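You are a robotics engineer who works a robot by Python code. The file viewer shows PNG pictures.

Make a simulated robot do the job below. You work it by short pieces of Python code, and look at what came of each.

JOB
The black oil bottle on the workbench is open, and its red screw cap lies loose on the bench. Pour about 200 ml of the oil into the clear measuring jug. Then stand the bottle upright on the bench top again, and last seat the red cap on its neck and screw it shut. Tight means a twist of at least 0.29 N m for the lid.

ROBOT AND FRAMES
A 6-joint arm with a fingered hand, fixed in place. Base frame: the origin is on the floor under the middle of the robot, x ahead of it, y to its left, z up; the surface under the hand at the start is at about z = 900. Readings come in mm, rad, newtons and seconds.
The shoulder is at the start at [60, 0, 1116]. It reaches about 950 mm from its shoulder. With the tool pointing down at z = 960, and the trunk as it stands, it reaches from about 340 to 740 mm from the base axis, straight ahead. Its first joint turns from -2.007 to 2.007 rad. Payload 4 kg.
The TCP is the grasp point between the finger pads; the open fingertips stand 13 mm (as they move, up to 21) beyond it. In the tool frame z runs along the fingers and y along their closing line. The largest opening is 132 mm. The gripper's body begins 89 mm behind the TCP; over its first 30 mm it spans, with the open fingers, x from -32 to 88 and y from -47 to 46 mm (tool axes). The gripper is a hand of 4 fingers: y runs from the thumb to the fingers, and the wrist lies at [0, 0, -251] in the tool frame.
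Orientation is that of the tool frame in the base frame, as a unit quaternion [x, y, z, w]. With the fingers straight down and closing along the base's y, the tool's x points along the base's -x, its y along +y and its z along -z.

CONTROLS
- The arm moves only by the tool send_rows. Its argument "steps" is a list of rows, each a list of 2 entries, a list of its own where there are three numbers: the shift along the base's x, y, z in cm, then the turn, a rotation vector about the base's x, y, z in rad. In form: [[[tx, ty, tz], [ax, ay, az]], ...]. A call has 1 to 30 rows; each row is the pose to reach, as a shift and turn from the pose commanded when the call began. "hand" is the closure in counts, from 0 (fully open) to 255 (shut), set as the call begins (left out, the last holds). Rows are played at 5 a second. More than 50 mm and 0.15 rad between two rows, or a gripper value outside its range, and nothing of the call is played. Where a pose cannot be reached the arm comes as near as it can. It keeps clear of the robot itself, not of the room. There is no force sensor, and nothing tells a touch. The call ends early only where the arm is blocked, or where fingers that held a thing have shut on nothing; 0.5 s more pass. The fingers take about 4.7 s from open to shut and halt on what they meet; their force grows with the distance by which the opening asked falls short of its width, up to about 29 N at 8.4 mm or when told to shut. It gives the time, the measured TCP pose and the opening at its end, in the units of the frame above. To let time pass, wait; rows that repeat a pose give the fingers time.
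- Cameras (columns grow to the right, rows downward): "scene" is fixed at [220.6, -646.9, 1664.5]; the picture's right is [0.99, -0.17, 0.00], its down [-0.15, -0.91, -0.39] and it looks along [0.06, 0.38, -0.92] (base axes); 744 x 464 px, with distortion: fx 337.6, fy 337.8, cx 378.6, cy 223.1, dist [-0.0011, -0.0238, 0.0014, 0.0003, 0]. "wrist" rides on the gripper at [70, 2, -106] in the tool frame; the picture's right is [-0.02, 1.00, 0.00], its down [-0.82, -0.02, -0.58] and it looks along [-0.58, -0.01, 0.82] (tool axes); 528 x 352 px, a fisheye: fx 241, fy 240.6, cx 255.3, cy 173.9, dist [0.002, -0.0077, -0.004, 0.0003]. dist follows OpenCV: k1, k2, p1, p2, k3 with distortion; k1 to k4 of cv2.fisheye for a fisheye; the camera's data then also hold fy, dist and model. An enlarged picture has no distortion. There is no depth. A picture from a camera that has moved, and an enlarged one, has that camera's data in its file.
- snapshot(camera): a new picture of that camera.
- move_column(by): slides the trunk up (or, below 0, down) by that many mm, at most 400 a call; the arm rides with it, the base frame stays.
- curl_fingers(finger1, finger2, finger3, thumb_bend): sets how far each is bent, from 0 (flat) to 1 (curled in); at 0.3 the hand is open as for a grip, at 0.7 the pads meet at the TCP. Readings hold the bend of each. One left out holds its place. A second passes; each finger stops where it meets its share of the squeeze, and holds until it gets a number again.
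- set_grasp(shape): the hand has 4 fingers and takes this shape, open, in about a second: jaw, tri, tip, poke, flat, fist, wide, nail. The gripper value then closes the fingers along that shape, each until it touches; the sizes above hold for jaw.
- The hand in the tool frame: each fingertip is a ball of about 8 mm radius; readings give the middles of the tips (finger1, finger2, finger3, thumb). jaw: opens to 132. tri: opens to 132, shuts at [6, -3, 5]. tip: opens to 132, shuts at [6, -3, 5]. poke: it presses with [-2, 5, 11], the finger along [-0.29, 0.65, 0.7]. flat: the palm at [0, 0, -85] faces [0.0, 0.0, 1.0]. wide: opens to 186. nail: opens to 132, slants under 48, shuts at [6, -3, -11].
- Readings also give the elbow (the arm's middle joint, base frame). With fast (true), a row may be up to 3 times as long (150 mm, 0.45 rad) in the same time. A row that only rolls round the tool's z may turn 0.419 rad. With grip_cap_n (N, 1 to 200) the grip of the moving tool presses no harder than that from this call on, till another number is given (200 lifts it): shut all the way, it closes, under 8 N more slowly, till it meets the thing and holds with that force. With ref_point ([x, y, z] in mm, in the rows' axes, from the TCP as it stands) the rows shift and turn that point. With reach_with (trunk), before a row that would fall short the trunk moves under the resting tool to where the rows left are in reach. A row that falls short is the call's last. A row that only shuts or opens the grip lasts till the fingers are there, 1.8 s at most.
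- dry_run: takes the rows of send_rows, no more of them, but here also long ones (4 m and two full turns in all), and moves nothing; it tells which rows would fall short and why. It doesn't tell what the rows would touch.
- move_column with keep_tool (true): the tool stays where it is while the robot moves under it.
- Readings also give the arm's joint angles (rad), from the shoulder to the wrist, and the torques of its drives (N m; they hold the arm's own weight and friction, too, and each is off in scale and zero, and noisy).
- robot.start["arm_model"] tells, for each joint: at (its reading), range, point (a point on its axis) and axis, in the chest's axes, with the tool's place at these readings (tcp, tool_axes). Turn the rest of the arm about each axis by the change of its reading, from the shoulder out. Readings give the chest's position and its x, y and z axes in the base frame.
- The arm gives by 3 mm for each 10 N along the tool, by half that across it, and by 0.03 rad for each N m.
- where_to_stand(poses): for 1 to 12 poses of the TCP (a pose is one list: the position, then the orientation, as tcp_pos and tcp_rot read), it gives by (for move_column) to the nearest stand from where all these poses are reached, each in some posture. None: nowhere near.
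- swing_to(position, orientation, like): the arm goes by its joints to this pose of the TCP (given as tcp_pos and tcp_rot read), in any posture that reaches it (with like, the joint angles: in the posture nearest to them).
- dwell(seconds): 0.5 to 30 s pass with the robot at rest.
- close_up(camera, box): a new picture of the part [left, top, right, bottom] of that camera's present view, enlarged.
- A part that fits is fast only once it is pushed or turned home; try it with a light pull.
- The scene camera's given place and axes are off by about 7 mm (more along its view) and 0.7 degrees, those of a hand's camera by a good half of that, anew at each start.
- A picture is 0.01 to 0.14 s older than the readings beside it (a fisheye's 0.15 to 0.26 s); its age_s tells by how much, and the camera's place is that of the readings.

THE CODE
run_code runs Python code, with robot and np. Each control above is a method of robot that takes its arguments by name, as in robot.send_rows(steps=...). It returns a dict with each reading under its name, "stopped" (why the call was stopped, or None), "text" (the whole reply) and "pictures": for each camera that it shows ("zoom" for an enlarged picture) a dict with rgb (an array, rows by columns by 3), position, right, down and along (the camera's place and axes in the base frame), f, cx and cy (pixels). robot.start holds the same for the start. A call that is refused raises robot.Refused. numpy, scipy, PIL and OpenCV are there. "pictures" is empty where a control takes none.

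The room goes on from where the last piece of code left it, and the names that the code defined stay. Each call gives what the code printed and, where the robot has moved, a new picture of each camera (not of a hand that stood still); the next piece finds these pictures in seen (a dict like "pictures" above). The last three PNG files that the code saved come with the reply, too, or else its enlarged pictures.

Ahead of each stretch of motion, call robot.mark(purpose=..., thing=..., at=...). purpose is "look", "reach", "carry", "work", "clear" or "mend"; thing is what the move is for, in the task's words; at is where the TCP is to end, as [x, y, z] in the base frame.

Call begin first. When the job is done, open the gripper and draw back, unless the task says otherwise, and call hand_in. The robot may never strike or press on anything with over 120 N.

Request:
begin()

```text
The code runs in /workdir/runs/start0.
time: 0.0
tcp_pos: [280.0, -297.4, 1289.5]
tcp_rot: [0.0, 1.0, 0.0, 0.0]
opening: 131.8
shape: jaw
bend: [0.3, 0.3, 0.3, 0.3]
fingertips: [[18.5, 74.3, 4.8], [-17.7, 73.2, 4.9], [-18.3, -73.9, 5.4], [17.2, -73.5, 4.4]]
joint angles: [0.935, 0.086, 0.0, 1.475, 0.0, 1.58, -2.506]
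joint torques: [-0.14, -11.8, -0.04, -3.51, -0.19, 0.16, -0.04]
elbow: [102.9, -56.0, 1499.8]
trunk travel left (down, up): [-823.0, 167.0]
chest position: [-0.1, 0.1, 1115.7]
chest axes: [[1.0, 0.0004, 0.0], [-0.0004, 1.0, 0.0], [0.0, 0.0, 1.0]]
at 0 s; pictures: scene, wrist
```

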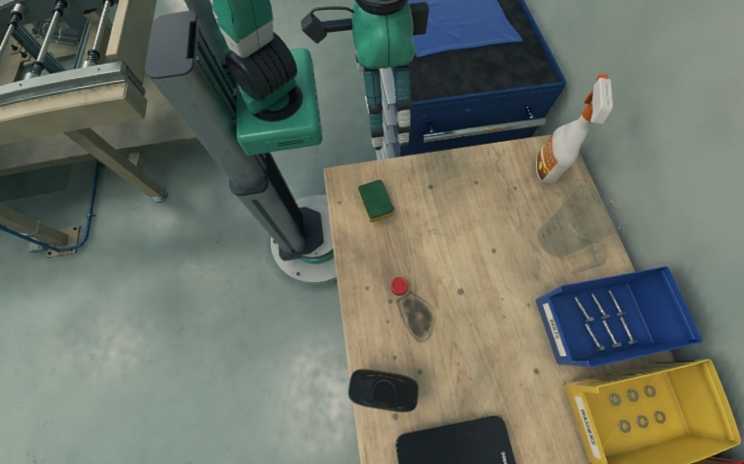

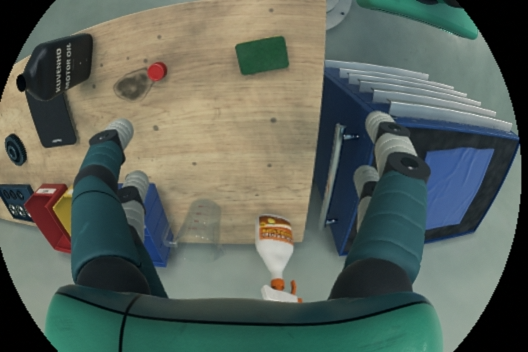

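```python
import json
print(robot.start.keys())
print(robot.start['arm_model'])
for k,v in robot.start['pictures'].items():
    print(k,{a:b for a,b in v.items() if a!='rgb'})
from PIL import Image
Z={}
def zoom(cam,box,name):
    r=robot.close_up(camera=cam,box=box)
    p=r['pictures']['zoom']; Z[name]=p
    Image.fromarray(p['rgb']).save(name+'.png')
    print(name,p['rgb'].shape,{a:b for a,b in p.items() if a!='rgb'})
    return p
zoom('scene',[335,345,435,435],'s_bot')
zoom('scene',[520,175,640,285],'s_jug')
zoom('wrist',[5,20,115,120],'w_bot')
```

```text
dict_keys(['stopped', 'text', 'time', 'tcp_pos', 'tcp_rot', 'opening', 'shape', 'bend', 'fingertips', 'joint angles', 'joint torques', 'elbow', 'trunk travel left (down, up)', 'chest position', 'chest axes', 'pictures', 'arm_model'])
{'at': [0.93497, 0.08604, 0.0, 1.4755, -0.00017, 1.58022, -2.50612], 'range': [[-1.95477, 1.95477], [-0.31416, 2.70526], [0.0, 0.0], [0.03491, 2.56563], [-2.86234, 2.86234], [-2.00713, 2.00713], [-3.00197, 3.00197]], 'point': [[60.0, 0.0, -100.0], [60.0, 0.0, 0.0], [66.0, -8.1, 116.5], [101.9, -56.8, 385.2], [158.8, -133.8, 423.4], [280.0, -298.0, 425.3], [280.0, -298.0, 355.3]], 'axis': [[0.0, 0.0, -1.0], [0.8046, 0.5939, 0.0], [0.0, 0.0, 0.0], [0.8046, 0.5939, 0.0], [0.5938, -0.8045, 0.0093], [0.8046, 0.5939, -0.0001], [-0.0001, 0.0, -1.0]], 'slides': [False, False, False, False, False, False, False], 'tcp': [280.0, -298.0, 173.9], 'tool_axes': [[-1.0, -0.0003, 0.0001], [-0.0003, 1.0, 0.0], [-0.0001, 0.0, -1.0]]}
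scene {'position': array([ 220.6, -646.9, 1664.5]), 'right': array([ 0.9859, -0.1671,  0.    ]), 'down': array([-0.1542, -0.91  , -0.385 ]), 'along': array([ 0.0643,  0.3796, -0.9229]), 'f': 337.6, 'cx': 378.6, 'cy': 223.1, 'fy': 337.8, 'dist': array([-0.0011, -0.0238,  0.0014,  0.0003,  0.    ]), 'model': 'radial', 'age_s': 0.043}
wrist {'position': array([ 210.3, -295.2, 1397.2]), 'right': array([ 2.400e-02,  9.997e-01, -5.000e-04]), 'down': array([ 0.8158, -0.0193,  0.578 ]), 'along': array([ 0.5779, -0.0143, -0.816 ]), 'f': 241.0, 'cx': 255.3, 'cy': 173.9, 'fy': 240.6, 'dist': array([ 0.002 , -0.0077, -0.004 ,  0.0003]), 'model': 'fisheye', 'age_s': 0.196}
s_bot (462, 744, 3) {'position': array([ 220.6, -646.9, 1664.5]), 'right': array([ 0.9859, -0.1671,  0.    ]), 'down': array([-0.1542, -0.91  , -0.385 ]), 'along': array([ 0.0643,  0.3796, -0.9229]), 'f': 1722.3, 'cx': 339.4, 'cy': -620.8, 'age_s': 0.043}
s_jug (462, 744, 3) {'position': array([ 220.6, -646.9, 1664.5]), 'right': array([ 0.9859, -0.1671,  0.    ]), 'down': array([-0.1542, -0.91  , -0.385 ]), 'along': array([ 0.0643,  0.3796, -0.9229]), 'f': 1404.6, 'cx': -471.6, 'cy': 203.3, 'age_s': 0.043}
w_bot (528, 528, 3) {'position': array([ 210.3, -295.2, 1397.2]), 'right': array([ 2.400e-02,  9.997e-01, -5.000e-04]), 'down': array([ 0.8158, -0.0193,  0.578 ]), 'along': array([ 0.5779, -0.0143, -0.816 ]), 'f': 280.0, 'cx': 600.3, 'cy': 600.3, 'age_s': 0.196}
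at 0 s; pictures: s_bot.png, s_jug.png, w_bot.png
```

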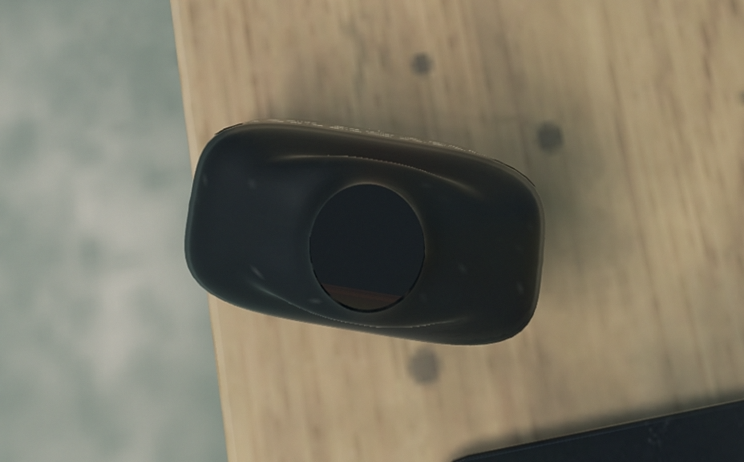

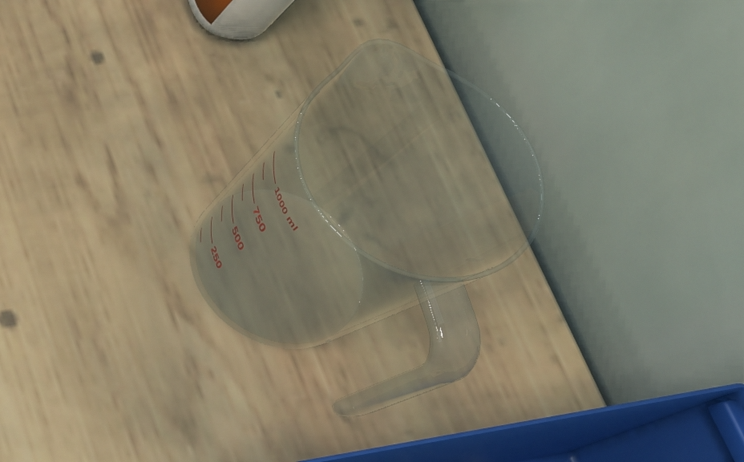

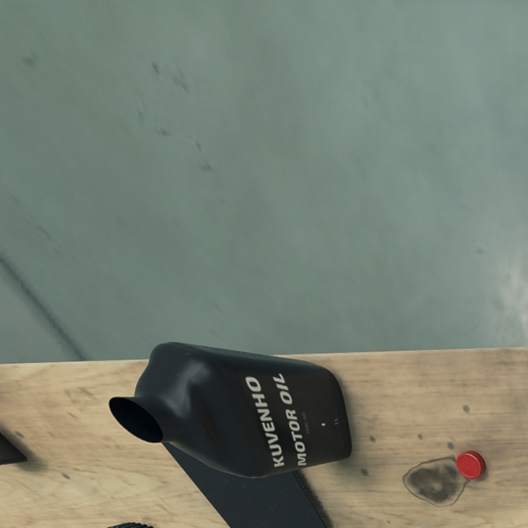

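```python
zoom('wrist',[10,45,70,105],'w_bot2')
zoom('wrist',[135,52,179,92],'w_cap')
zoom('wrist',[160,185,245,275],'w_jug')
```

```text
w_bot2 (528, 528, 3) {'position': array([ 210.3, -295.2, 1397.2]), 'right': array([ 2.400e-02,  9.997e-01, -5.000e-04]), 'down': array([ 0.8158, -0.0193,  0.578 ]), 'along': array([ 0.5779, -0.0143, -0.816 ]), 'f': 298.6, 'cx': 640.2, 'cy': 640.2, 'age_s': 0.196}
w_cap (528, 528, 3) {'position': array([ 210.3, -295.2, 1397.2]), 'right': array([ 2.400e-02,  9.997e-01, -5.000e-04]), 'down': array([ 0.8158, -0.0193,  0.578 ]), 'along': array([ 0.5779, -0.0143, -0.816 ]), 'f': 1969.7, 'cx': 1197.0, 'cy': 1230.9, 'age_s': 0.196}
w_jug (528, 528, 3) {'position': array([ 210.3, -295.2, 1397.2]), 'right': array([ 2.400e-02,  9.997e-01, -5.000e-04]), 'down': array([ 0.8158, -0.0193,  0.578 ]), 'along': array([ 0.5779, -0.0143, -0.816 ]), 'f': 1232.7, 'cx': 565.3, 'cy': -56.8, 'age_s': 0.196}
at 0 s; pictures: w_bot2.png, w_cap.png, w_jug.png
```

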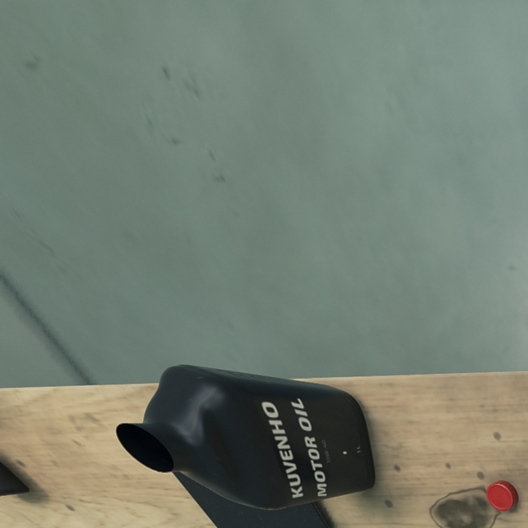

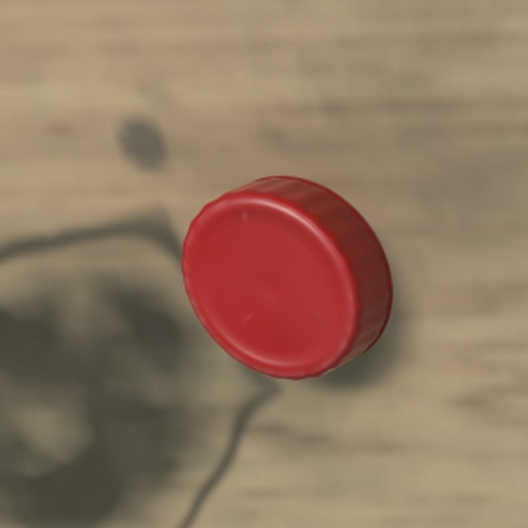

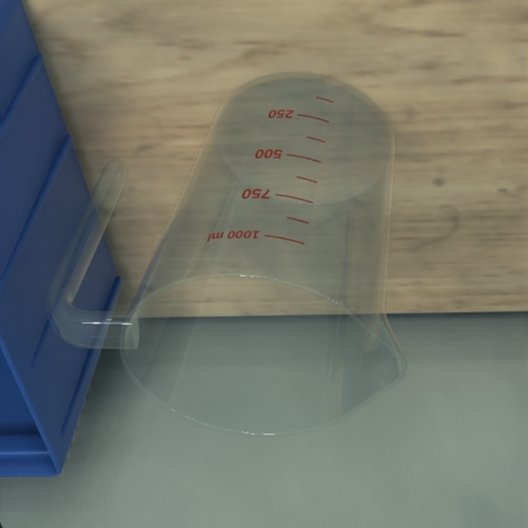

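```python
zoom('scene',[370,265,432,307],'s_cap')
zoom('scene',[300,60,744,464],'s_all')
zoom('wrist',[0,100,130,260],'w_left')
```

```text
s_cap (462, 744, 3) {'position': array([ 220.6, -646.9, 1664.5]), 'right': array([ 0.9859, -0.1671,  0.    ]), 'down': array([-0.1542, -0.91  , -0.385 ]), 'along': array([ 0.0643,  0.3796, -0.9229]), 'f': 3718.4, 'cx': 125.4, 'cy': -460.9, 'age_s': 0.043}
s_all (462, 744, 3) {'position': array([ 220.6, -646.9, 1664.5]), 'right': array([ 0.9859, -0.1671,  0.    ]), 'down': array([-0.1542, -0.91  , -0.385 ]), 'along': array([ 0.0643,  0.3796, -0.9229]), 'f': 352.8, 'cx': 268.8, 'cy': 182.7, 'age_s': 0.043}
w_left (528, 528, 3) {'position': array([ 210.3, -295.2, 1397.2]), 'right': array([ 2.400e-02,  9.997e-01, -5.000e-04]), 'down': array([ 0.8158, -0.0193,  0.578 ]), 'along': array([ 0.5779, -0.0143, -0.816 ]), 'f': 123.1, 'cx': 263.8, 'cy': 263.8, 'age_s': 0.196}
at 0 s; pictures: s_cap.png, s_all.png, w_left.png
```

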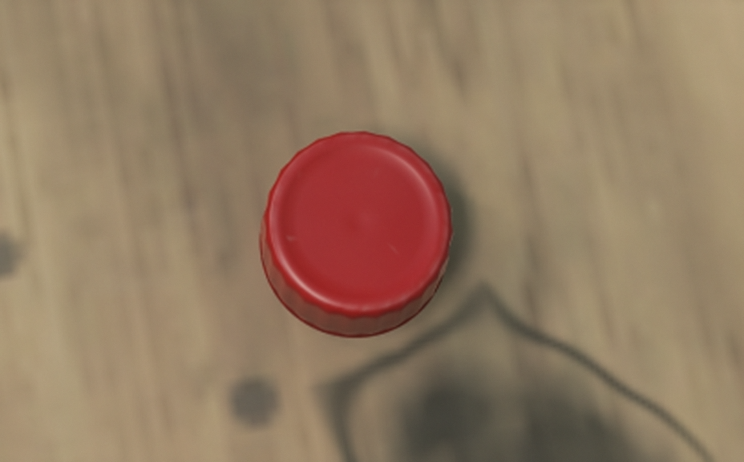

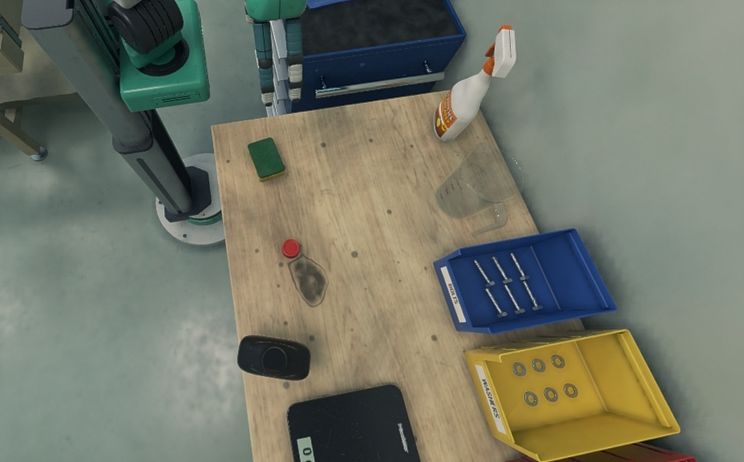

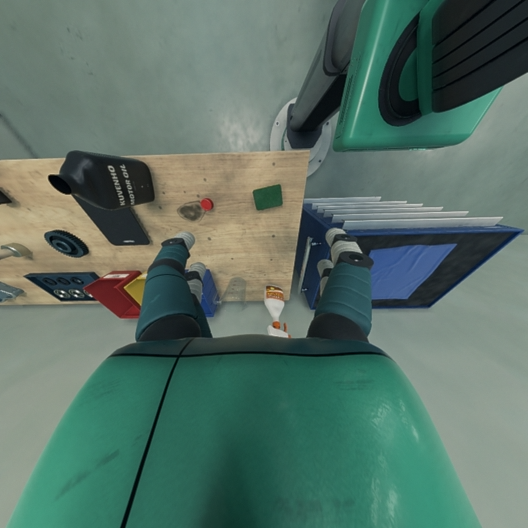

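```python
import cv2
from scipy.spatial.transform import Rotation as Rot
from scipy.optimize import least_squares
np.set_printoptions(precision=3,suppress=True,linewidth=160)
def ray(p,u,v):
    fy=p.get('fy',p['f'])
    if 'dist' in p:
        K=np.array([[p['f'],0,p['cx']],[0,fy,p['cy']],[0,0,1.]])
        pt=np.array([[[u,v]]],float)
        if p['model']=='fisheye': x,y=cv2.fisheye.undistortPoints(pt,K,np.array(p['dist'],float))[0,0]
        else: x,y=cv2.undistortPoints(pt,K,np.array(p['dist'],float))[0,0]
    else: x,y=(u-p['cx'])/p['f'],(v-p['cy'])/fy
    d=x*p['right']+y*p['down']+p['along']
    return np.array(p['position'],float),d/np.linalg.norm(d)
def proj(p,P):
    P=np.atleast_2d(P).astype(float)-p['position']
    c=np.stack([P@p['right'],P@p['down'],P@p['along']],1)
    fy=p.get('fy',p['f'])
    if 'dist' in p:
        K=np.array([[p['f'],0,p['cx']],[0,fy,p['cy']],[0,0,1.]])
        if p['model']=='fisheye': return cv2.fisheye.projectPoints(c[None],np.zeros(3),np.zeros(3),K,np.array(p['dist'],float))[0][0]
        return cv2.projectPoints(c,np.zeros(3),np.zeros(3),K,np.array(p['dist'],float))[0][:,0]
    return np.stack([p['f']*c[:,0]/c[:,2]+p['cx'],fy*c[:,1]/c[:,2]+p['cy']],1)
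def onz(p,u,v,z):
    o,d=ray(p,u,v); return o+d*(z-o[2])/d[2]
def tri(*obs):
    A=np.zeros((3,3));b=np.zeros(3);rs=[]
    for p,u,v in obs:
        o,d=ray(p,u,v);M=np.eye(3)-np.outer(d,d);A+=M;b+=M@o;rs.append((o,M))
    X=np.linalg.solve(A,b)
    return X,[round(float(np.linalg.norm(M@(X-o))),1) for o,M in rs]
S0=robot.start['pictures']['scene'];W0=robot.start['pictures']['wrist']
print('cap top',tri((Z['s_cap'],357,222),(Z['w_cap'],268,287)))
print('spot',tri((Z['s_cap'],253,401),(Z['w_cap'],142,143)))
print('mouth',tri((Z['s_bot'],367,247),(Z['w_bot2'],145,447)))
print('jug250',tri((Z['s_jug'],212,241),(Z['w_jug'],298,115)))
print('jug1000',tri((Z['s_jug'],275,184),(Z['w_jug'],265,236)))
print('jug500',tri((Z['s_jug'],233,222),(Z['w_jug'],287,155)))
print('jug750',tri((Z['s_jug'],254,203),(Z['w_jug'],276,195)))
print('spout',tri((Z['s_jug'],372,40),(Z['w_jug'],407,370)))
print('spot2',tri((Z['s_jug'],97,58),(Z['w_jug'],439,182)))
print('corner',tri((S0,324,168),(W0,325,0)))
for uv in [(324,168),(360,460),(578,135)]: print(onz(S0,*uv,900))
for n,p in (('S0',S0),('W0',W0)):
    im=Image.fromarray(p['rgb']); im.resize((im.width*2,im.height*2),Image.BICUBIC).save(n+'.png')
```

```text
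cap top (array([ 288.841, -498.224,  931.279]), [3.6, 3.6])
spot (array([ 263.177, -525.92 ,  911.234]), [3.9, 3.9])
mouth (array([ 217.251, -686.954, 1116.511]), [4.5, 4.5])
jug250 (array([ 633.309, -437.721,  947.081]), [2.3, 2.3])
jug1000 (array([ 628.506, -437.539, 1028.297]), [1.4, 1.4])
jug500 (array([ 631.551, -437.689,  976.139]), [2.0, 2.0])
jug750 (array([ 629.969, -437.625, 1003.006]), [1.7, 1.7])
spout (array([ 690.342, -378.726, 1052.558]), [0.2, 0.2])
spot2 (array([ 562.023, -357.954, 1049.88 ]), [8.2, 8.2])
corner (array([ 155.902, -163.438,  916.837]), [3.8, 3.8])
[ 158.293 -153.327  900.   ]
[ 157.245 -807.998  900.   ]
[ 862.496 -163.59   900.   ]
at 0 s; pictures: S0.png, W0.png
```

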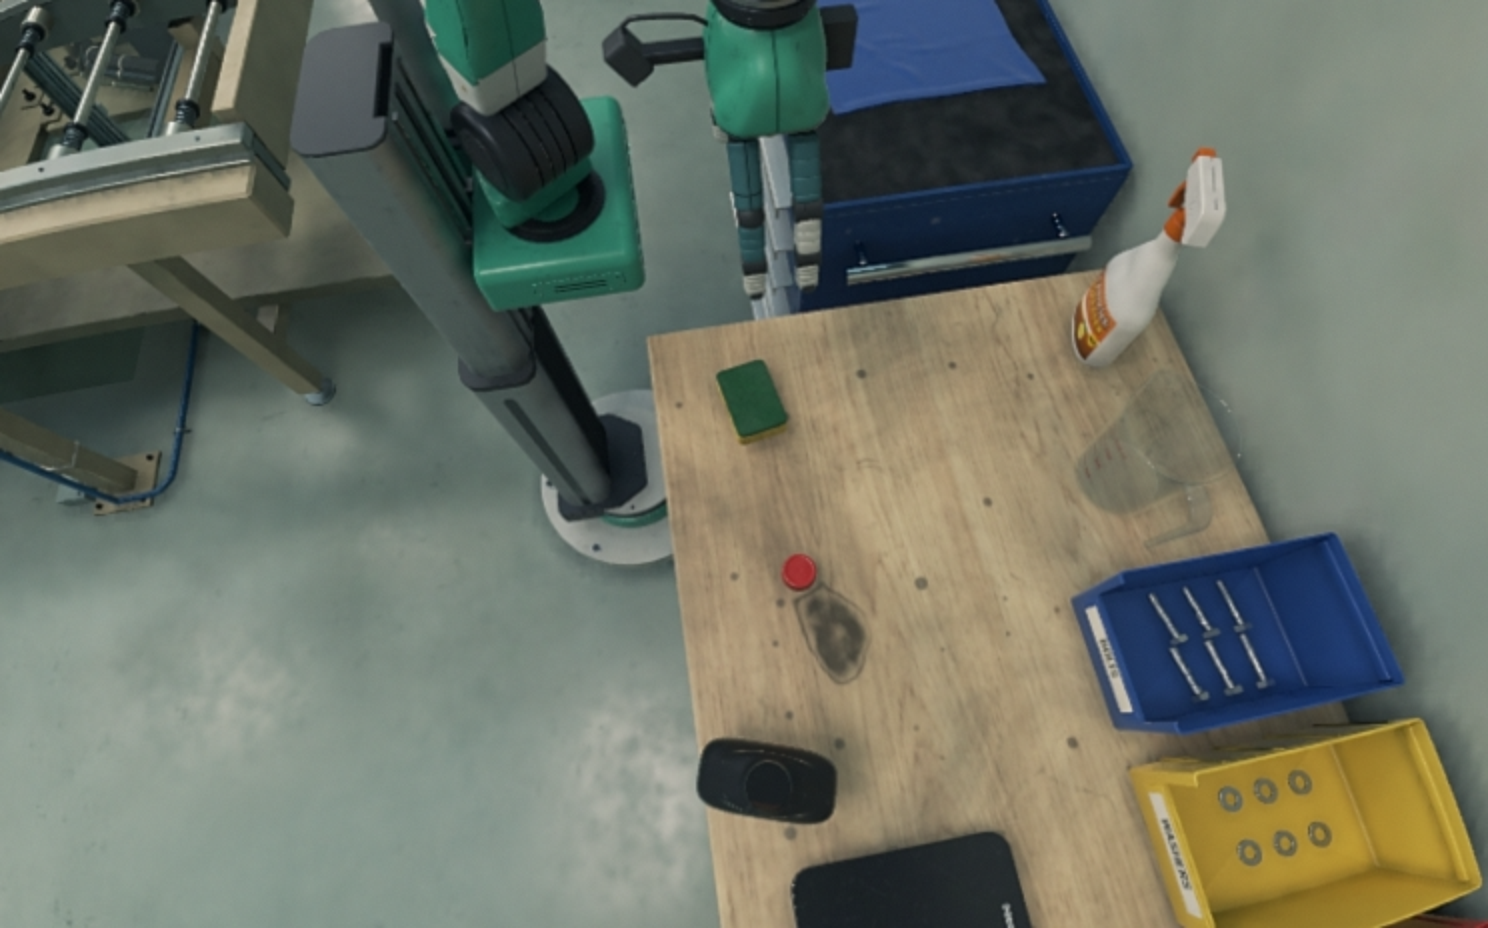

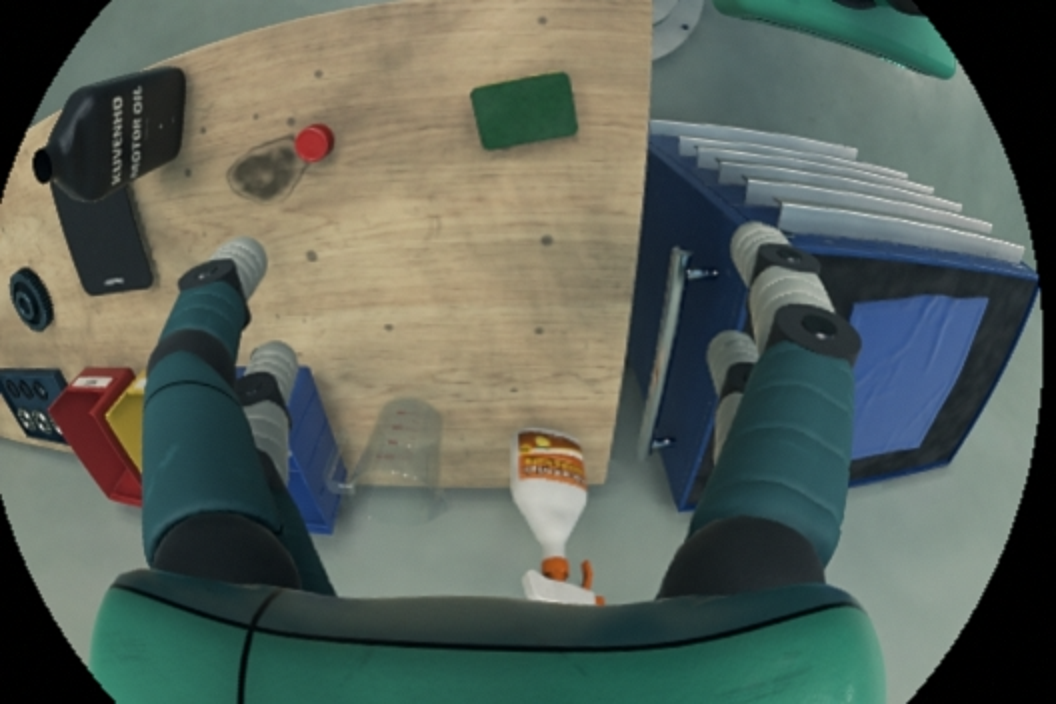

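```python
def cu(cam,box):
    return robot.close_up(camera=cam,box=[int(round(b)) for b in box])['pictures']['zoom']
def camvec(p,u,v):
    o,d=ray(p,u,v); return np.array([d@p['right'],d@p['down'],d@p['along']])
def blob(cam,full,u,v,h=14,rad=5.0):
    H,W=full['rgb'].shape[:2]
    p=cu(cam,[max(0,u-h),max(0,v-h),min(W,u+h),min(H,v+h)])
    o,d=ray(full,u,v); c=proj(p,o+d*500)[0]
    o,d2=ray(full,u+1,v+1); s=np.linalg.norm(proj(p,o+d2*500)[0]-c)/1.414
    g=cv2.GaussianBlur(p['rgb'][...,0].astype(float),(0,0),s*0.35)
    yy,xx=np.mgrid[:g.shape[0],:g.shape[1]]
    for it in range(3):
        rr=np.hypot(xx-c[0],yy-c[1])
        bg=np.median(g[(rr>rad*s*0.9)&(rr<rad*s*1.3)]); m=rr<rad*s*0.9
        lo=g[m].min(); w=np.clip((bg+lo)/2-g,0,(bg-lo)*0.15)*m
        c=np.array([(w*xx).sum(),(w*yy).sum()])/w.sum()
    crop=cv2.getRectSubPix(p['rgb'],(int(s*14),int(s*14)),(float(c[0]),float(c[1])))
    crop=cv2.resize(crop,(80,80)); cv2.drawMarker(crop,(40,40),(255,0,0),cv2.MARKER_CROSS,6)
    return camvec(p,*c),crop
pairs=[((679,405),(542,20)),((861,373),(546,240)),((952,365),(539,331)),((987,502),(389,327)),((921,583),(311,256)),((734,577),(318,74)),((780,603),(291,121)),((775,644),(252,119)),((789,715),(203,130)),((839,744),(187,172))]
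spS=[];spW=[];cr=[]
for a,b in pairs:
    v1,c1=blob('scene',S0,a[0]/2-.25,a[1]/2-.25); v2,c2=blob('wrist',W0,b[0]/2-.25,b[1]/2-.25)
    spS.append(v1);spW.append(v2);cr.append(np.vstack([c1,c2]))
Image.fromarray(np.hstack(cr)).save('spots.png')
p=cu('scene',[368,377,402,408]);Z['s_mouth']=p
Image.fromarray((255*(np.clip(p['rgb']/90.,0,1))**0.8).astype(np.uint8)).save('mouth.png')
print({a:b for a,b in p.items() if a!='rgb'})
zoom('scene',[290,0,450,165],'s_hand');
```

```text
{'position': array([ 220.6, -646.9, 1664.5]), 'right': array([ 0.986, -0.167,  0.   ]), 'down': array([-0.154, -0.91 , -0.385]), 'along': array([ 0.064,  0.38 , -0.923]), 'f': 4420.8, 'cx': 288.5, 'cy': -1985.8, 'age_s': 0.043}
s_hand (462, 744, 3) {'position': array([ 220.6, -646.9, 1664.5]), 'right': array([ 0.986, -0.167,  0.   ]), 'down': array([-0.154, -0.91 , -0.385]), 'along': array([ 0.064,  0.38 , -0.923]), 'f': 932.9, 'cx': 396.1, 'cy': 622.2, 'age_s': 0.043}
at 0 s; pictures: spots.png, mouth.png, s_hand.png
```

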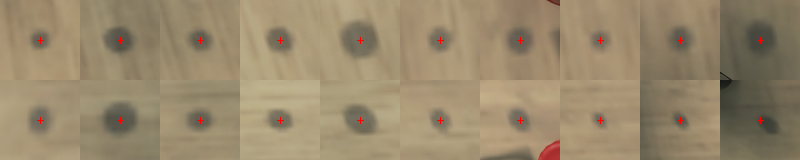

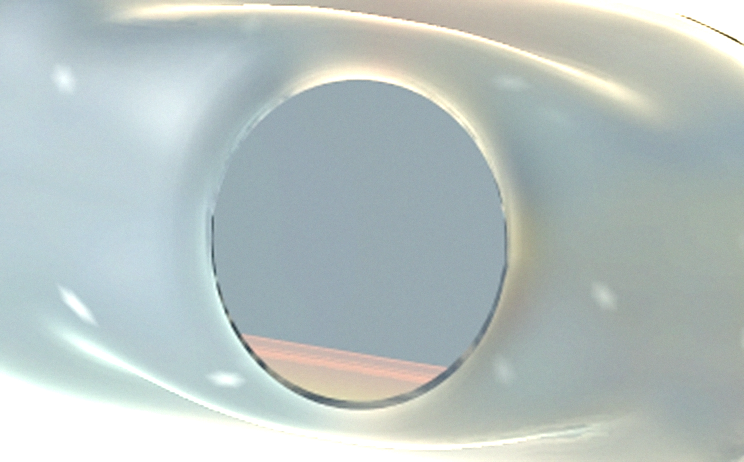

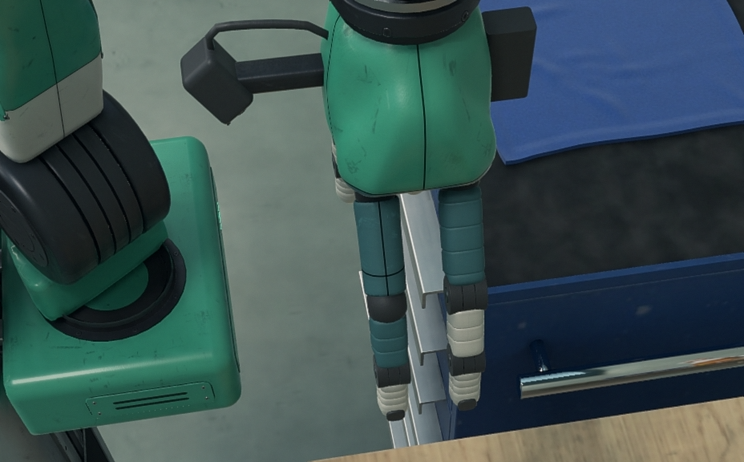

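```python
def camR(p): return np.stack([p['right'],p['down'],p['along']],1)
def orth(R):
    U,_,V=np.linalg.svd(R);return U@V
RS=orth(camR(S0));RW=orth(camR(W0))
def hit(o,d,z): return o+d*(z-o[2])/d[2]
def res(x):
    Rs=RS@Rot.from_rotvec(x[3:6]).as_matrix();Rw=RW@Rot.from_rotvec(x[9:12]).as_matrix()
    os_=S0['position']+RS@x[:3];ow=W0['position']+RW@x[6:9]
    r=[]
    for a,b in list(zip(spS,spW))[:9]:
        r+=list((hit(os_,Rs@a,x[12])-hit(ow,Rw@b,x[12]))[:2]/0.3)
    r+=list(x[:3]/np.array([4,4,7]))+list(x[3:6]/0.008)+list(x[6:9]/np.array([2.4,2.4,4]))+list(x[9:12]/0.005)+[(x[12]-900)/4]
    return np.array(r)
x0=np.zeros(13);x0[12]=900
s=least_squares(res,x0,x_scale=[1]*3+[.001]*3+[1]*3+[.001]*3+[1]);CAL=s.x
print(s.x,s.fun); print(np.sqrt(np.diag(np.linalg.inv(s.jac.T@s.jac))))
def fix(p):
    sc=np.linalg.norm(p['position']-S0['position'])<1
    x=CAL[:6] if sc else CAL[6:12]
    R=orth(camR(p));R2=R@Rot.from_rotvec(x[3:]).as_matrix()
    q=dict(p);q['position']=p['position']+R@x[:3];q['right'],q['down'],q['along']=R2.T
    return q
F={k:fix(v) for k,v in Z.items()};fS=fix(S0);fW=fix(W0)
print('cap top',tri((F['s_cap'],357,222),(F['w_cap'],268,287)))
print('mouth',tri((F['s_mouth'],360,245),(F['w_bot2'],145,447)))
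for n,a,b in [('250',(212,241),(298,115)),('500',(233,222),(287,155)),('750',(254,203),(276,195)),('1000',(275,184),(265,236)),('spout',(372,40),(407,370))]:
    print(n,tri((F['s_jug'],*a),(F['w_jug'],*b)))
for uv in [(324,168),(360,460),(578,135)]: print(onz(fS,*uv,CAL[12]))
im=Z['w_bot2']['rgb'][350:528,100:400]
Image.fromarray((255*(im/255.)**0.6).astype(np.uint8)).resize((1200,712),Image.BICUBIC).save('wb.png')
```

```text
[ -2.382   1.234  -5.79   -0.002  -0.003   0.002   0.543   0.146   3.967   0.002   0.002  -0.001 901.733] [ 0.02   0.116  0.235 -0.275 -0.169  0.105 -0.123  0.15   0.135  0.044 -0.115  0.011  0.074 -0.113  0.071 -0.053 -0.078  0.042 -0.596  0.309 -0.827 -0.262
 -0.425  0.233  0.226  0.061  0.992  0.383  0.377 -0.136  0.433]
[2.76  2.695 4.948 0.003 0.003 0.004 2.194 2.135 3.028 0.002 0.003 0.003 3.612]
cap top (array([ 287.777, -499.25 ,  923.083]), [0.0, 0.0])
mouth (array([ 215.93 , -691.924, 1108.724]), [0.6, 0.6])
250 (array([ 635.658, -437.599,  939.556]), [0.2, 0.2])
500 (array([ 633.919, -437.525,  968.958]), [0.0, 0.0])
750 (array([ 632.367, -437.421,  996.12 ]), [0.1, 0.1])
1000 (array([ 630.94 , -437.294, 1021.676]), [0.3, 0.3])
spout (array([ 692.904, -377.955, 1046.537]), [1.1, 1.1])
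[ 152.187 -155.606  901.733]
[ 150.783 -812.735  901.733]
[ 856.445 -168.027  901.733]
at 0 s; pictures: wb.png
```

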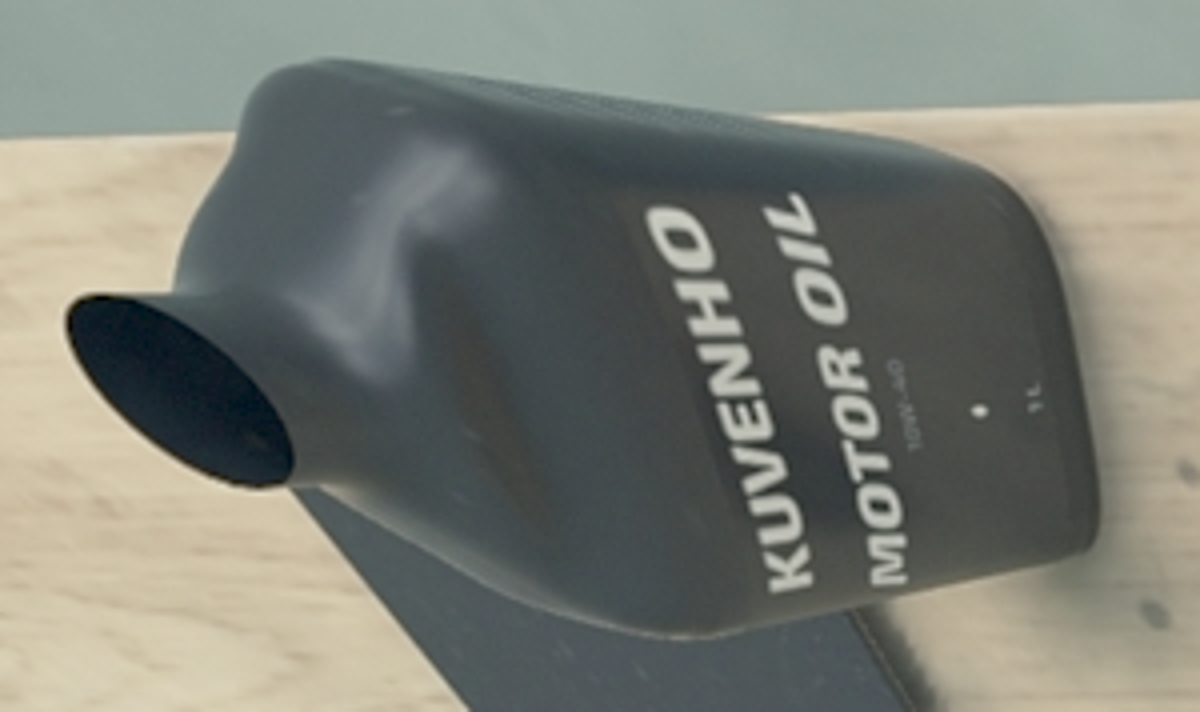

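```python
ZB=CAL[12]
def ring(a,b,n,N=120):
    t=np.linspace(0,2*np.pi,N,endpoint=False)
    r=(np.abs(np.cos(t)/a)**n+np.abs(np.sin(t)/b)**n)**(-1/n)
    return np.stack([r*np.cos(t),r*np.sin(t)],1)
def prof(B,h):
    a,b,n,h1,h2,rn,H=B
    s=np.clip((h-h1)/(h2-h1),0,1);s=s*s*(3-2*s)
    e=3*max(0,1-h/4)**2
    return a+(rn-a)*s-e,b+(rn-b)*s-e,n+(2-n)*s
def bottle_pts(B,N=120):
    hs=np.r_[0,2,4,np.linspace(10,B[3],12),np.linspace(B[3],B[4],16)[1:],np.linspace(B[4],B[6],4)[1:]]
    return np.array([np.c_[ring(*prof(B,h),N),np.full(N,h)] for h in hs])
def place(P,x,y,yaw,z=None): return P@Rot.from_euler('z',yaw).as_matrix().T+[x,y,ZB if z is None else z]
def sd_sil(p,P,pts):
    uv=proj(p,P.reshape(-1,3)).reshape(P.shape[0],-1,2).astype(np.float32)
    hulls=[cv2.convexHull(np.vstack([uv[i],uv[i+1]])) for i in range(len(uv)-1)]
    return np.array([max(cv2.pointPolygonTest(h,(float(q[0]),float(q[1])),True) for h in hulls) for q in pts])
def sd_ring(p,P,pts):
    h=cv2.convexHull(proj(p,P).astype(np.float32))
    return np.array([cv2.pointPolygonTest(h,(float(q[0]),float(q[1])),True) for q in pts])
w2=lambda L:[((u+.5)/4-.5+100,(v+.5)/4-.5+350) for u,v in L]
silW=w2([(130,295),(170,293),(178,260),(195,215),(228,165),(240,120),(265,78),(330,58),(450,72),(600,94),(760,118),(880,137),(960,160),(1010,187),(1050,250),(1075,350),(1097,480),(1095,540),(1000,574),(860,606),(740,634),(680,640),(600,628),(500,590),(400,532),(320,487)])
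mouW=w2([(66,320),(85,295),(130,298),(200,330),(260,385),(296,455),(280,487),(230,486),(170,458),(100,392)])
silS=[(185,245),(191,190),(201,152),(222,130),(260,121),(330,126),(400,138),(470,152),(520,172),(541,205),(544,250),(537,305),(520,335),(480,345),(420,341),(340,329),(260,313),(210,292),(192,272)]
mouS=[(360,76),(209,245),(511,245),(360,411),(253,362),(467,362)]
def rb(x):
    B=x[3:];P=place(bottle_pts(B),*x[:3])
    return np.r_[sd_sil(F['w_bot2'],P,silW)*1.0,sd_ring(F['w_bot2'],P[-1],mouW),sd_sil(F['s_bot'],P,silS)*0.5,sd_ring(F['s_mouth'],P[-1],mouS)*0.3]
x0=np.array([216,-692,-0.3,57,31,4.5,145,190,18,207.])
sc=np.array([1,1,.01,1,1,.2,2,2,1,1])
s=least_squares(lambda y:rb(x0+(y-10)*sc),np.full(10,10.),diff_step=0.005);BX=x0+(s.x-10)*sc;print(BX,np.abs(s.fun).max(),s.fun.std())
def overlay(p,rings,name,k=1,gam=1):
    im=(255*(p['rgb']/255.)**gam).astype(np.uint8);im=cv2.resize(im,None,fx=k,fy=k,interpolation=cv2.INTER_CUBIC)
    for r in rings: cv2.polylines(im,[np.round(((proj(p,r)+.5)*k-.5)*16).astype(np.int32)],True,(0,255,0),1,cv2.LINE_AA,4)
    Image.fromarray(im).save(name)
P=place(bottle_pts(BX[3:]),*BX[:3])
overlay(F['w_bot2'],P[[0,2,8,14,18,22,26,29,32]],'o1.png',2,.7)
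def circ(x,y,z,r,N=120):
    t=np.linspace(0,2*np.pi,N,endpoint=False);return np.c_[x+r*np.cos(t),y+r*np.sin(t),np.full(N,z)]
rimS=[(296,150),(303,190),(335,230),(380,263),(420,278),(470,280),(515,258),(540,215),(540,175),(515,120),(490,96),(300,108)]
rimW=[(122,350),(135,305),(180,282),(245,275),(300,283),(350,303),(140,385),(180,413),(260,435),(320,428)]
basS=[(191,255),(197,285),(220,318),(260,341),(300,347)]
basW=[(235,88),(260,76),(295,71),(340,79),(375,101),(392,130)]
def rj(x):
    R=circ(x[0],x[1],x[2],x[3]);Bm=circ(x[0],x[1],ZB+1,x[4])
    return np.r_[sd_ring(F['s_jug'],R,rimS),sd_ring(F['w_jug'],R,rimW),sd_ring(F['s_jug'],Bm,basS),sd_ring(F['w_jug'],Bm,basW)]
x0=np.array([688,-445,1048,60,52.])
s=least_squares(lambda y:rj(x0+y-10),np.full(5,10.),diff_step=0.005);JG=x0+s.x-10;print(JG,s.fun)
for k in ('s_jug','w_jug'): overlay(F[k],[circ(*JG[:4]),circ(JG[0],JG[1],ZB+1,JG[4])],'o_'+k+'.png',2)
```

```text
[ 216.493 -691.888   -0.319   57.909   27.746    4.269  144.089  201.9     16.9    207.288] 2.620076589018318 0.8477744108582131
[ 687.96  -447.371 1043.9     58.938   49.305] [ 2.561 -1.05   1.93   1.12  -0.294 -1.548 -0.043  1.177  1.152 -0.771 -0.086 -0.869  0.049 -1.578  1.632  2.095 -0.202 -4.763 -0.187  0.677 -1.032 -0.15
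  1.838  0.21  -0.728  0.381  0.051 -1.859 -0.92  -0.561 -0.722 -0.007  1.934]
at 0 s; pictures: o1.png, o_s_jug.png, o_w_jug.png
```

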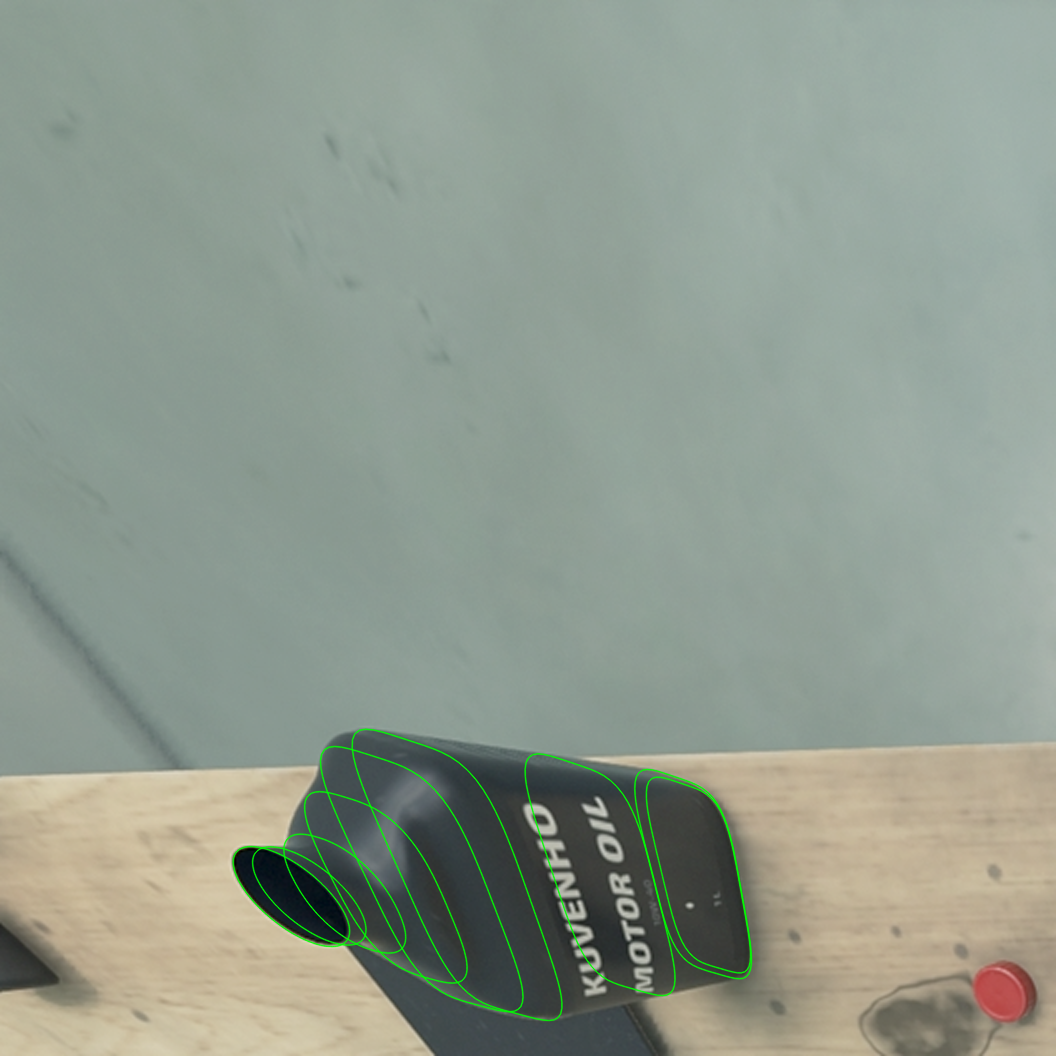

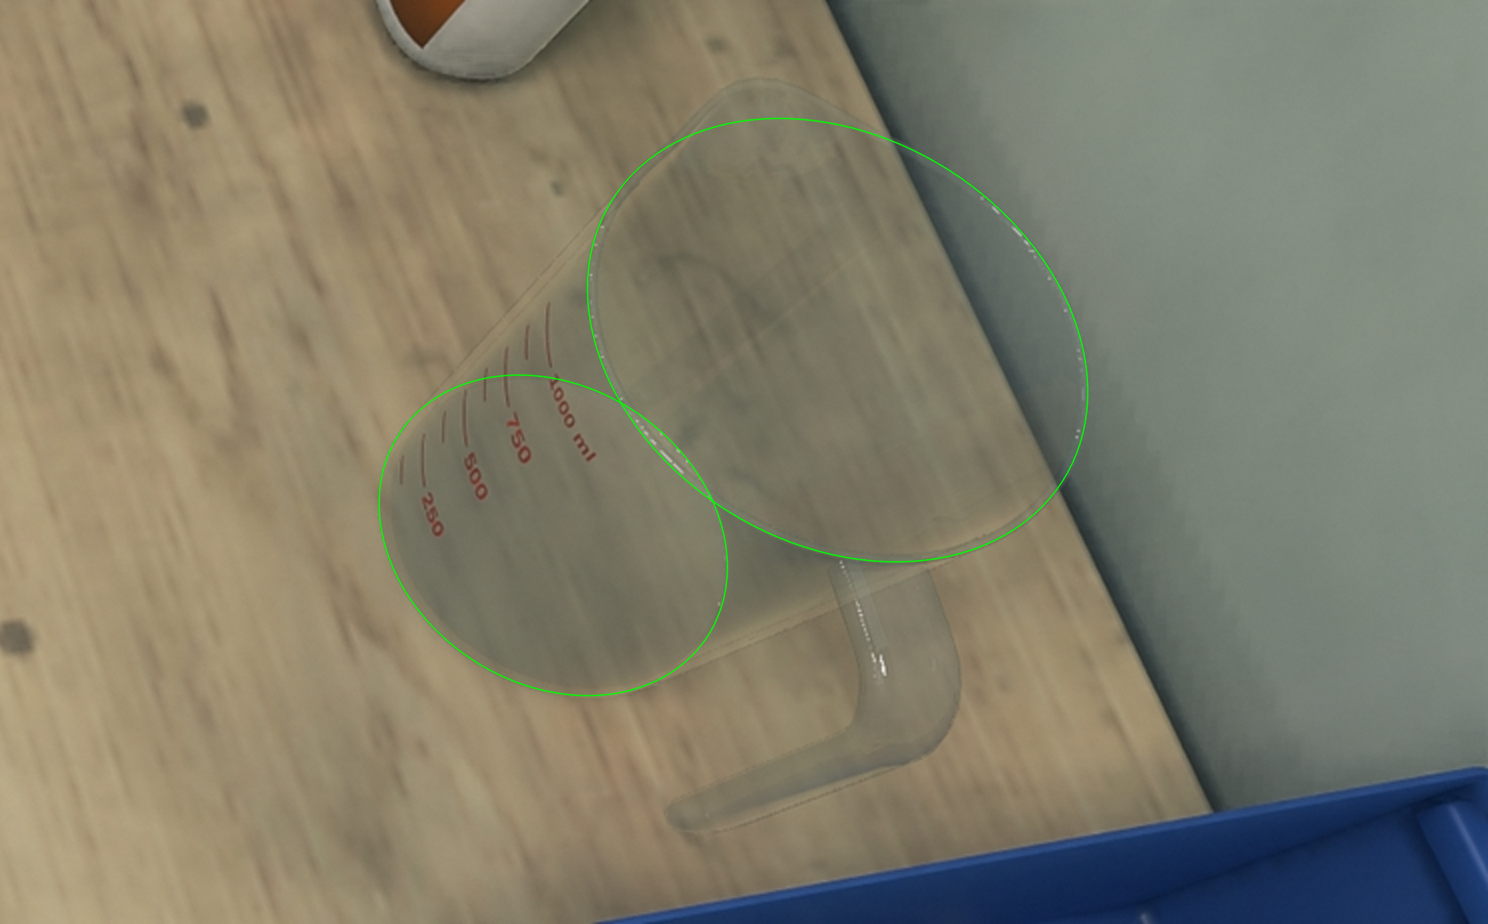

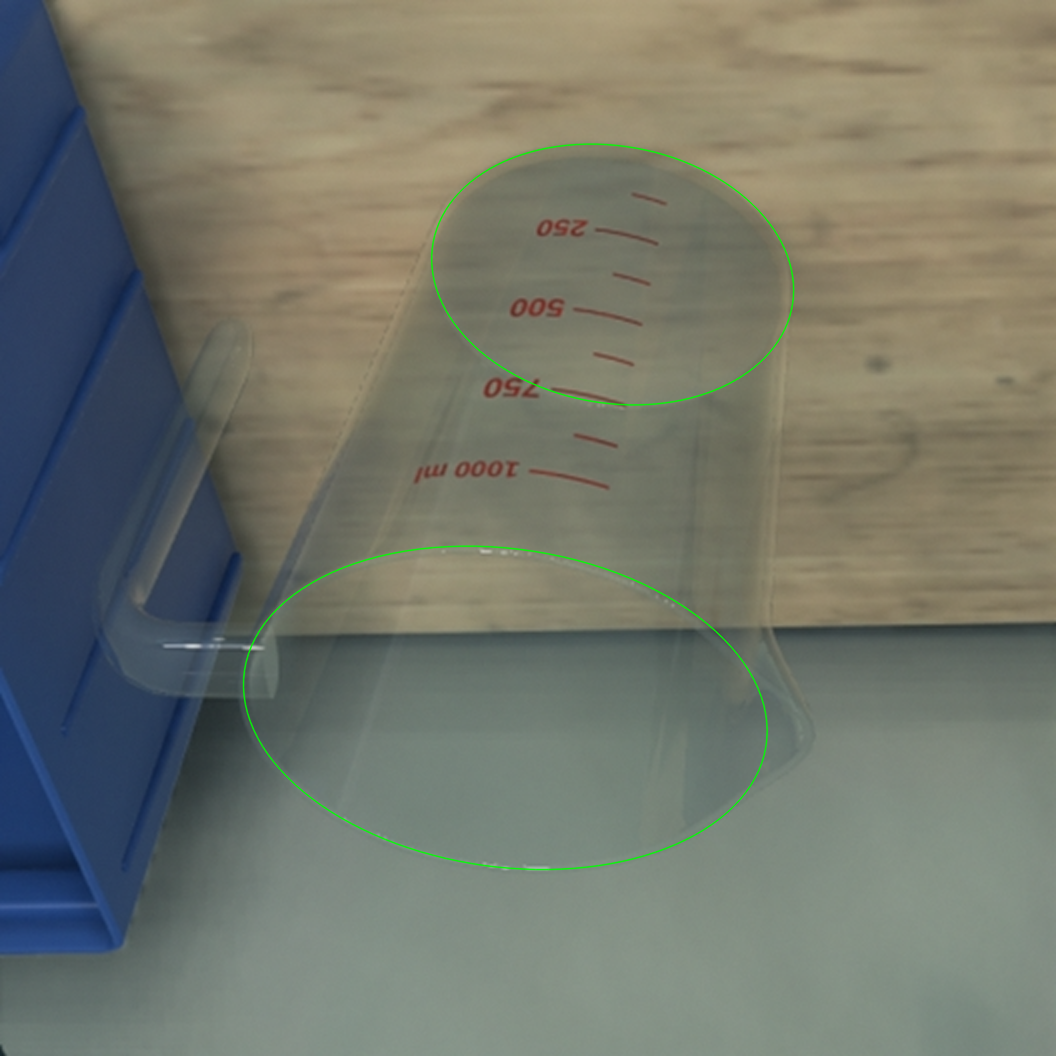

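```python
AM=robot.start['arm_model'];idx=[0,1,3,4,5,6]
q_at=np.array(AM['at'])[idx];QP=np.array(AM['point'])[idx];QA=np.array(AM['axis'])[idx];QA/=np.linalg.norm(QA,axis=1)[:,None];QR=np.array(AM['range'])[idx]
T0p=np.array(AM['tcp']);T0R=orth(np.array(AM['tool_axes']).T)
def fk(q,cz=1115.7,full=False):
    R=np.eye(3);t=np.array([0,0,cz]);pts=[];axs=[]
    for i in range(6):
        pts.append(R@QP[i]+t);axs.append(R@QA[i])
        Ri=Rot.from_rotvec(QA[i]*(q[i]-q_at[i])).as_matrix()
        t=t+R@(QP[i]-Ri@QP[i]);R=R@Ri
    if full: return R@T0p+t,R@T0R,np.array(pts),np.array(axs)
    return R@T0p+t,R@T0R
def ik(p,R,q0,cz=1115.7):
    q=np.array(q0,float)
    for it in range(60):
        pp,RR,pts,axs=fk(q,cz,True)
        e=np.r_[(p-pp)/300,Rot.from_matrix(R@RR.T).as_rotvec()]
        if np.linalg.norm(e)<1e-5:break
        J=np.vstack([np.cross(axs,pp-pts).T/300,axs.T])
        dq=np.linalg.solve(J.T@J+1e-4*np.eye(6),J.T@e);q+=dq*min(1,0.3/np.abs(dq).max())
    return q,np.linalg.norm(e)
def Rside(yaw,pitch=0):
    # tool z horizontal at yaw, tool x up; pitch>0 tips the fingers down
    return Rot.from_euler('ZY',[yaw,pitch]).as_matrix()@np.array([[0,0,1],[0,-1,0],[1,0,0.]])
# volume vs tilt
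B=BX[3:];g=np.mgrid[-58:58:2.,-29:29:1.,1.5:207:1.5].reshape(3,-1).T+[1,.5,0]
ins=np.zeros(len(g),bool)
for h in np.unique(g[:,2]):
    a,b,n=prof(B,h);m=g[:,2]==h;ins[m]=(np.abs(g[m,0]/(a-1))**n+np.abs(g[m,1]/(b-1))**n)<1
G=g[ins];print('cap',len(G)*3/1000)
def vol(t):
    up=np.array([-np.sin(t),0,np.cos(t)]);m=G@up<np.array([B[5]-1,0,B[6]])@up
    return m.sum()*3/1000,G[m].mean(0)
for d in range(30,105,5): print(d,*vol(np.radians(d)))
print('spray top',tri((fS,603,76),(fW,300,301)),'base',onz(fS,548,165,ZB))
print('sponge',tri((fS,376,199),(fW,262,55)))
print('scale corners',onz(fS,398,437,ZB+20),onz(fS,501,416,ZB+20))
print('bin',onz(fS,537,300,ZB+60),onz(fS,561,286,ZB+120),onz(fS,668,267,ZB+120))
# hand box
for uv in [(535,8),(530,97),(490,100),(182,68),(230,125),(220,35)]:
    o,d=ray(F['s_hand'],*uv);print(uv,o+d*(-297.4-12-o[1])/d[1]-[280,-297.4,1289.5])
```

```text
cap 989.208
30 981.804 [ 0.045  0.    88.047]
35 977.91 [ 0.111  0.    87.656]
40 966.93 [ 0.456  0.    86.706]
45 949.554 [ 1.069  0.    85.325]
50 927.996 [ 1.859  0.    83.739]
55 900.252 [ 2.918  0.    81.886]
60 863.334 [ 4.413  0.    79.762]
65 812.55 [ 6.673  0.    77.568]
70 736.818 [10.567  0.    76.09 ]
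75 635.352 [16.6    0.    77.028]
80 531.516 [22.748  0.    78.643]
85 431.01 [28.636  0.    81.167]
90 330.906 [34.324  0.    85.163]
95 233.682 [39.43  0.   92.49]
100 138.756 [ 43.065   0.    108.853]
spray top (array([ 753.259, -199.627, 1154.741]), [2.8, 2.8]) base [ 738.766 -246.702  901.733]
sponge (array([ 269.853, -283.103,  929.617]), [0.8, 0.8])
scale corners [ 229.386 -783.623  921.733] [ 433.176 -783.047  921.733]
bin [ 558.768 -585.23   961.733] [ 584.808 -573.098 1021.733] [ 812.366 -574.513 1021.733]
(535, 8) [ 48.544 -12.    139.716]
(530, 97) [ 51.611 -12.    101.555]
(490, 100) [ 34.337 -12.    102.497]
(182, 68) [-88.209 -12.    132.687]
(230, 125) [-74.377 -12.    105.915]
(220, 35) [-71.718 -12.    143.708]
at 0 s; pictures: none, as the robot has not moved
```

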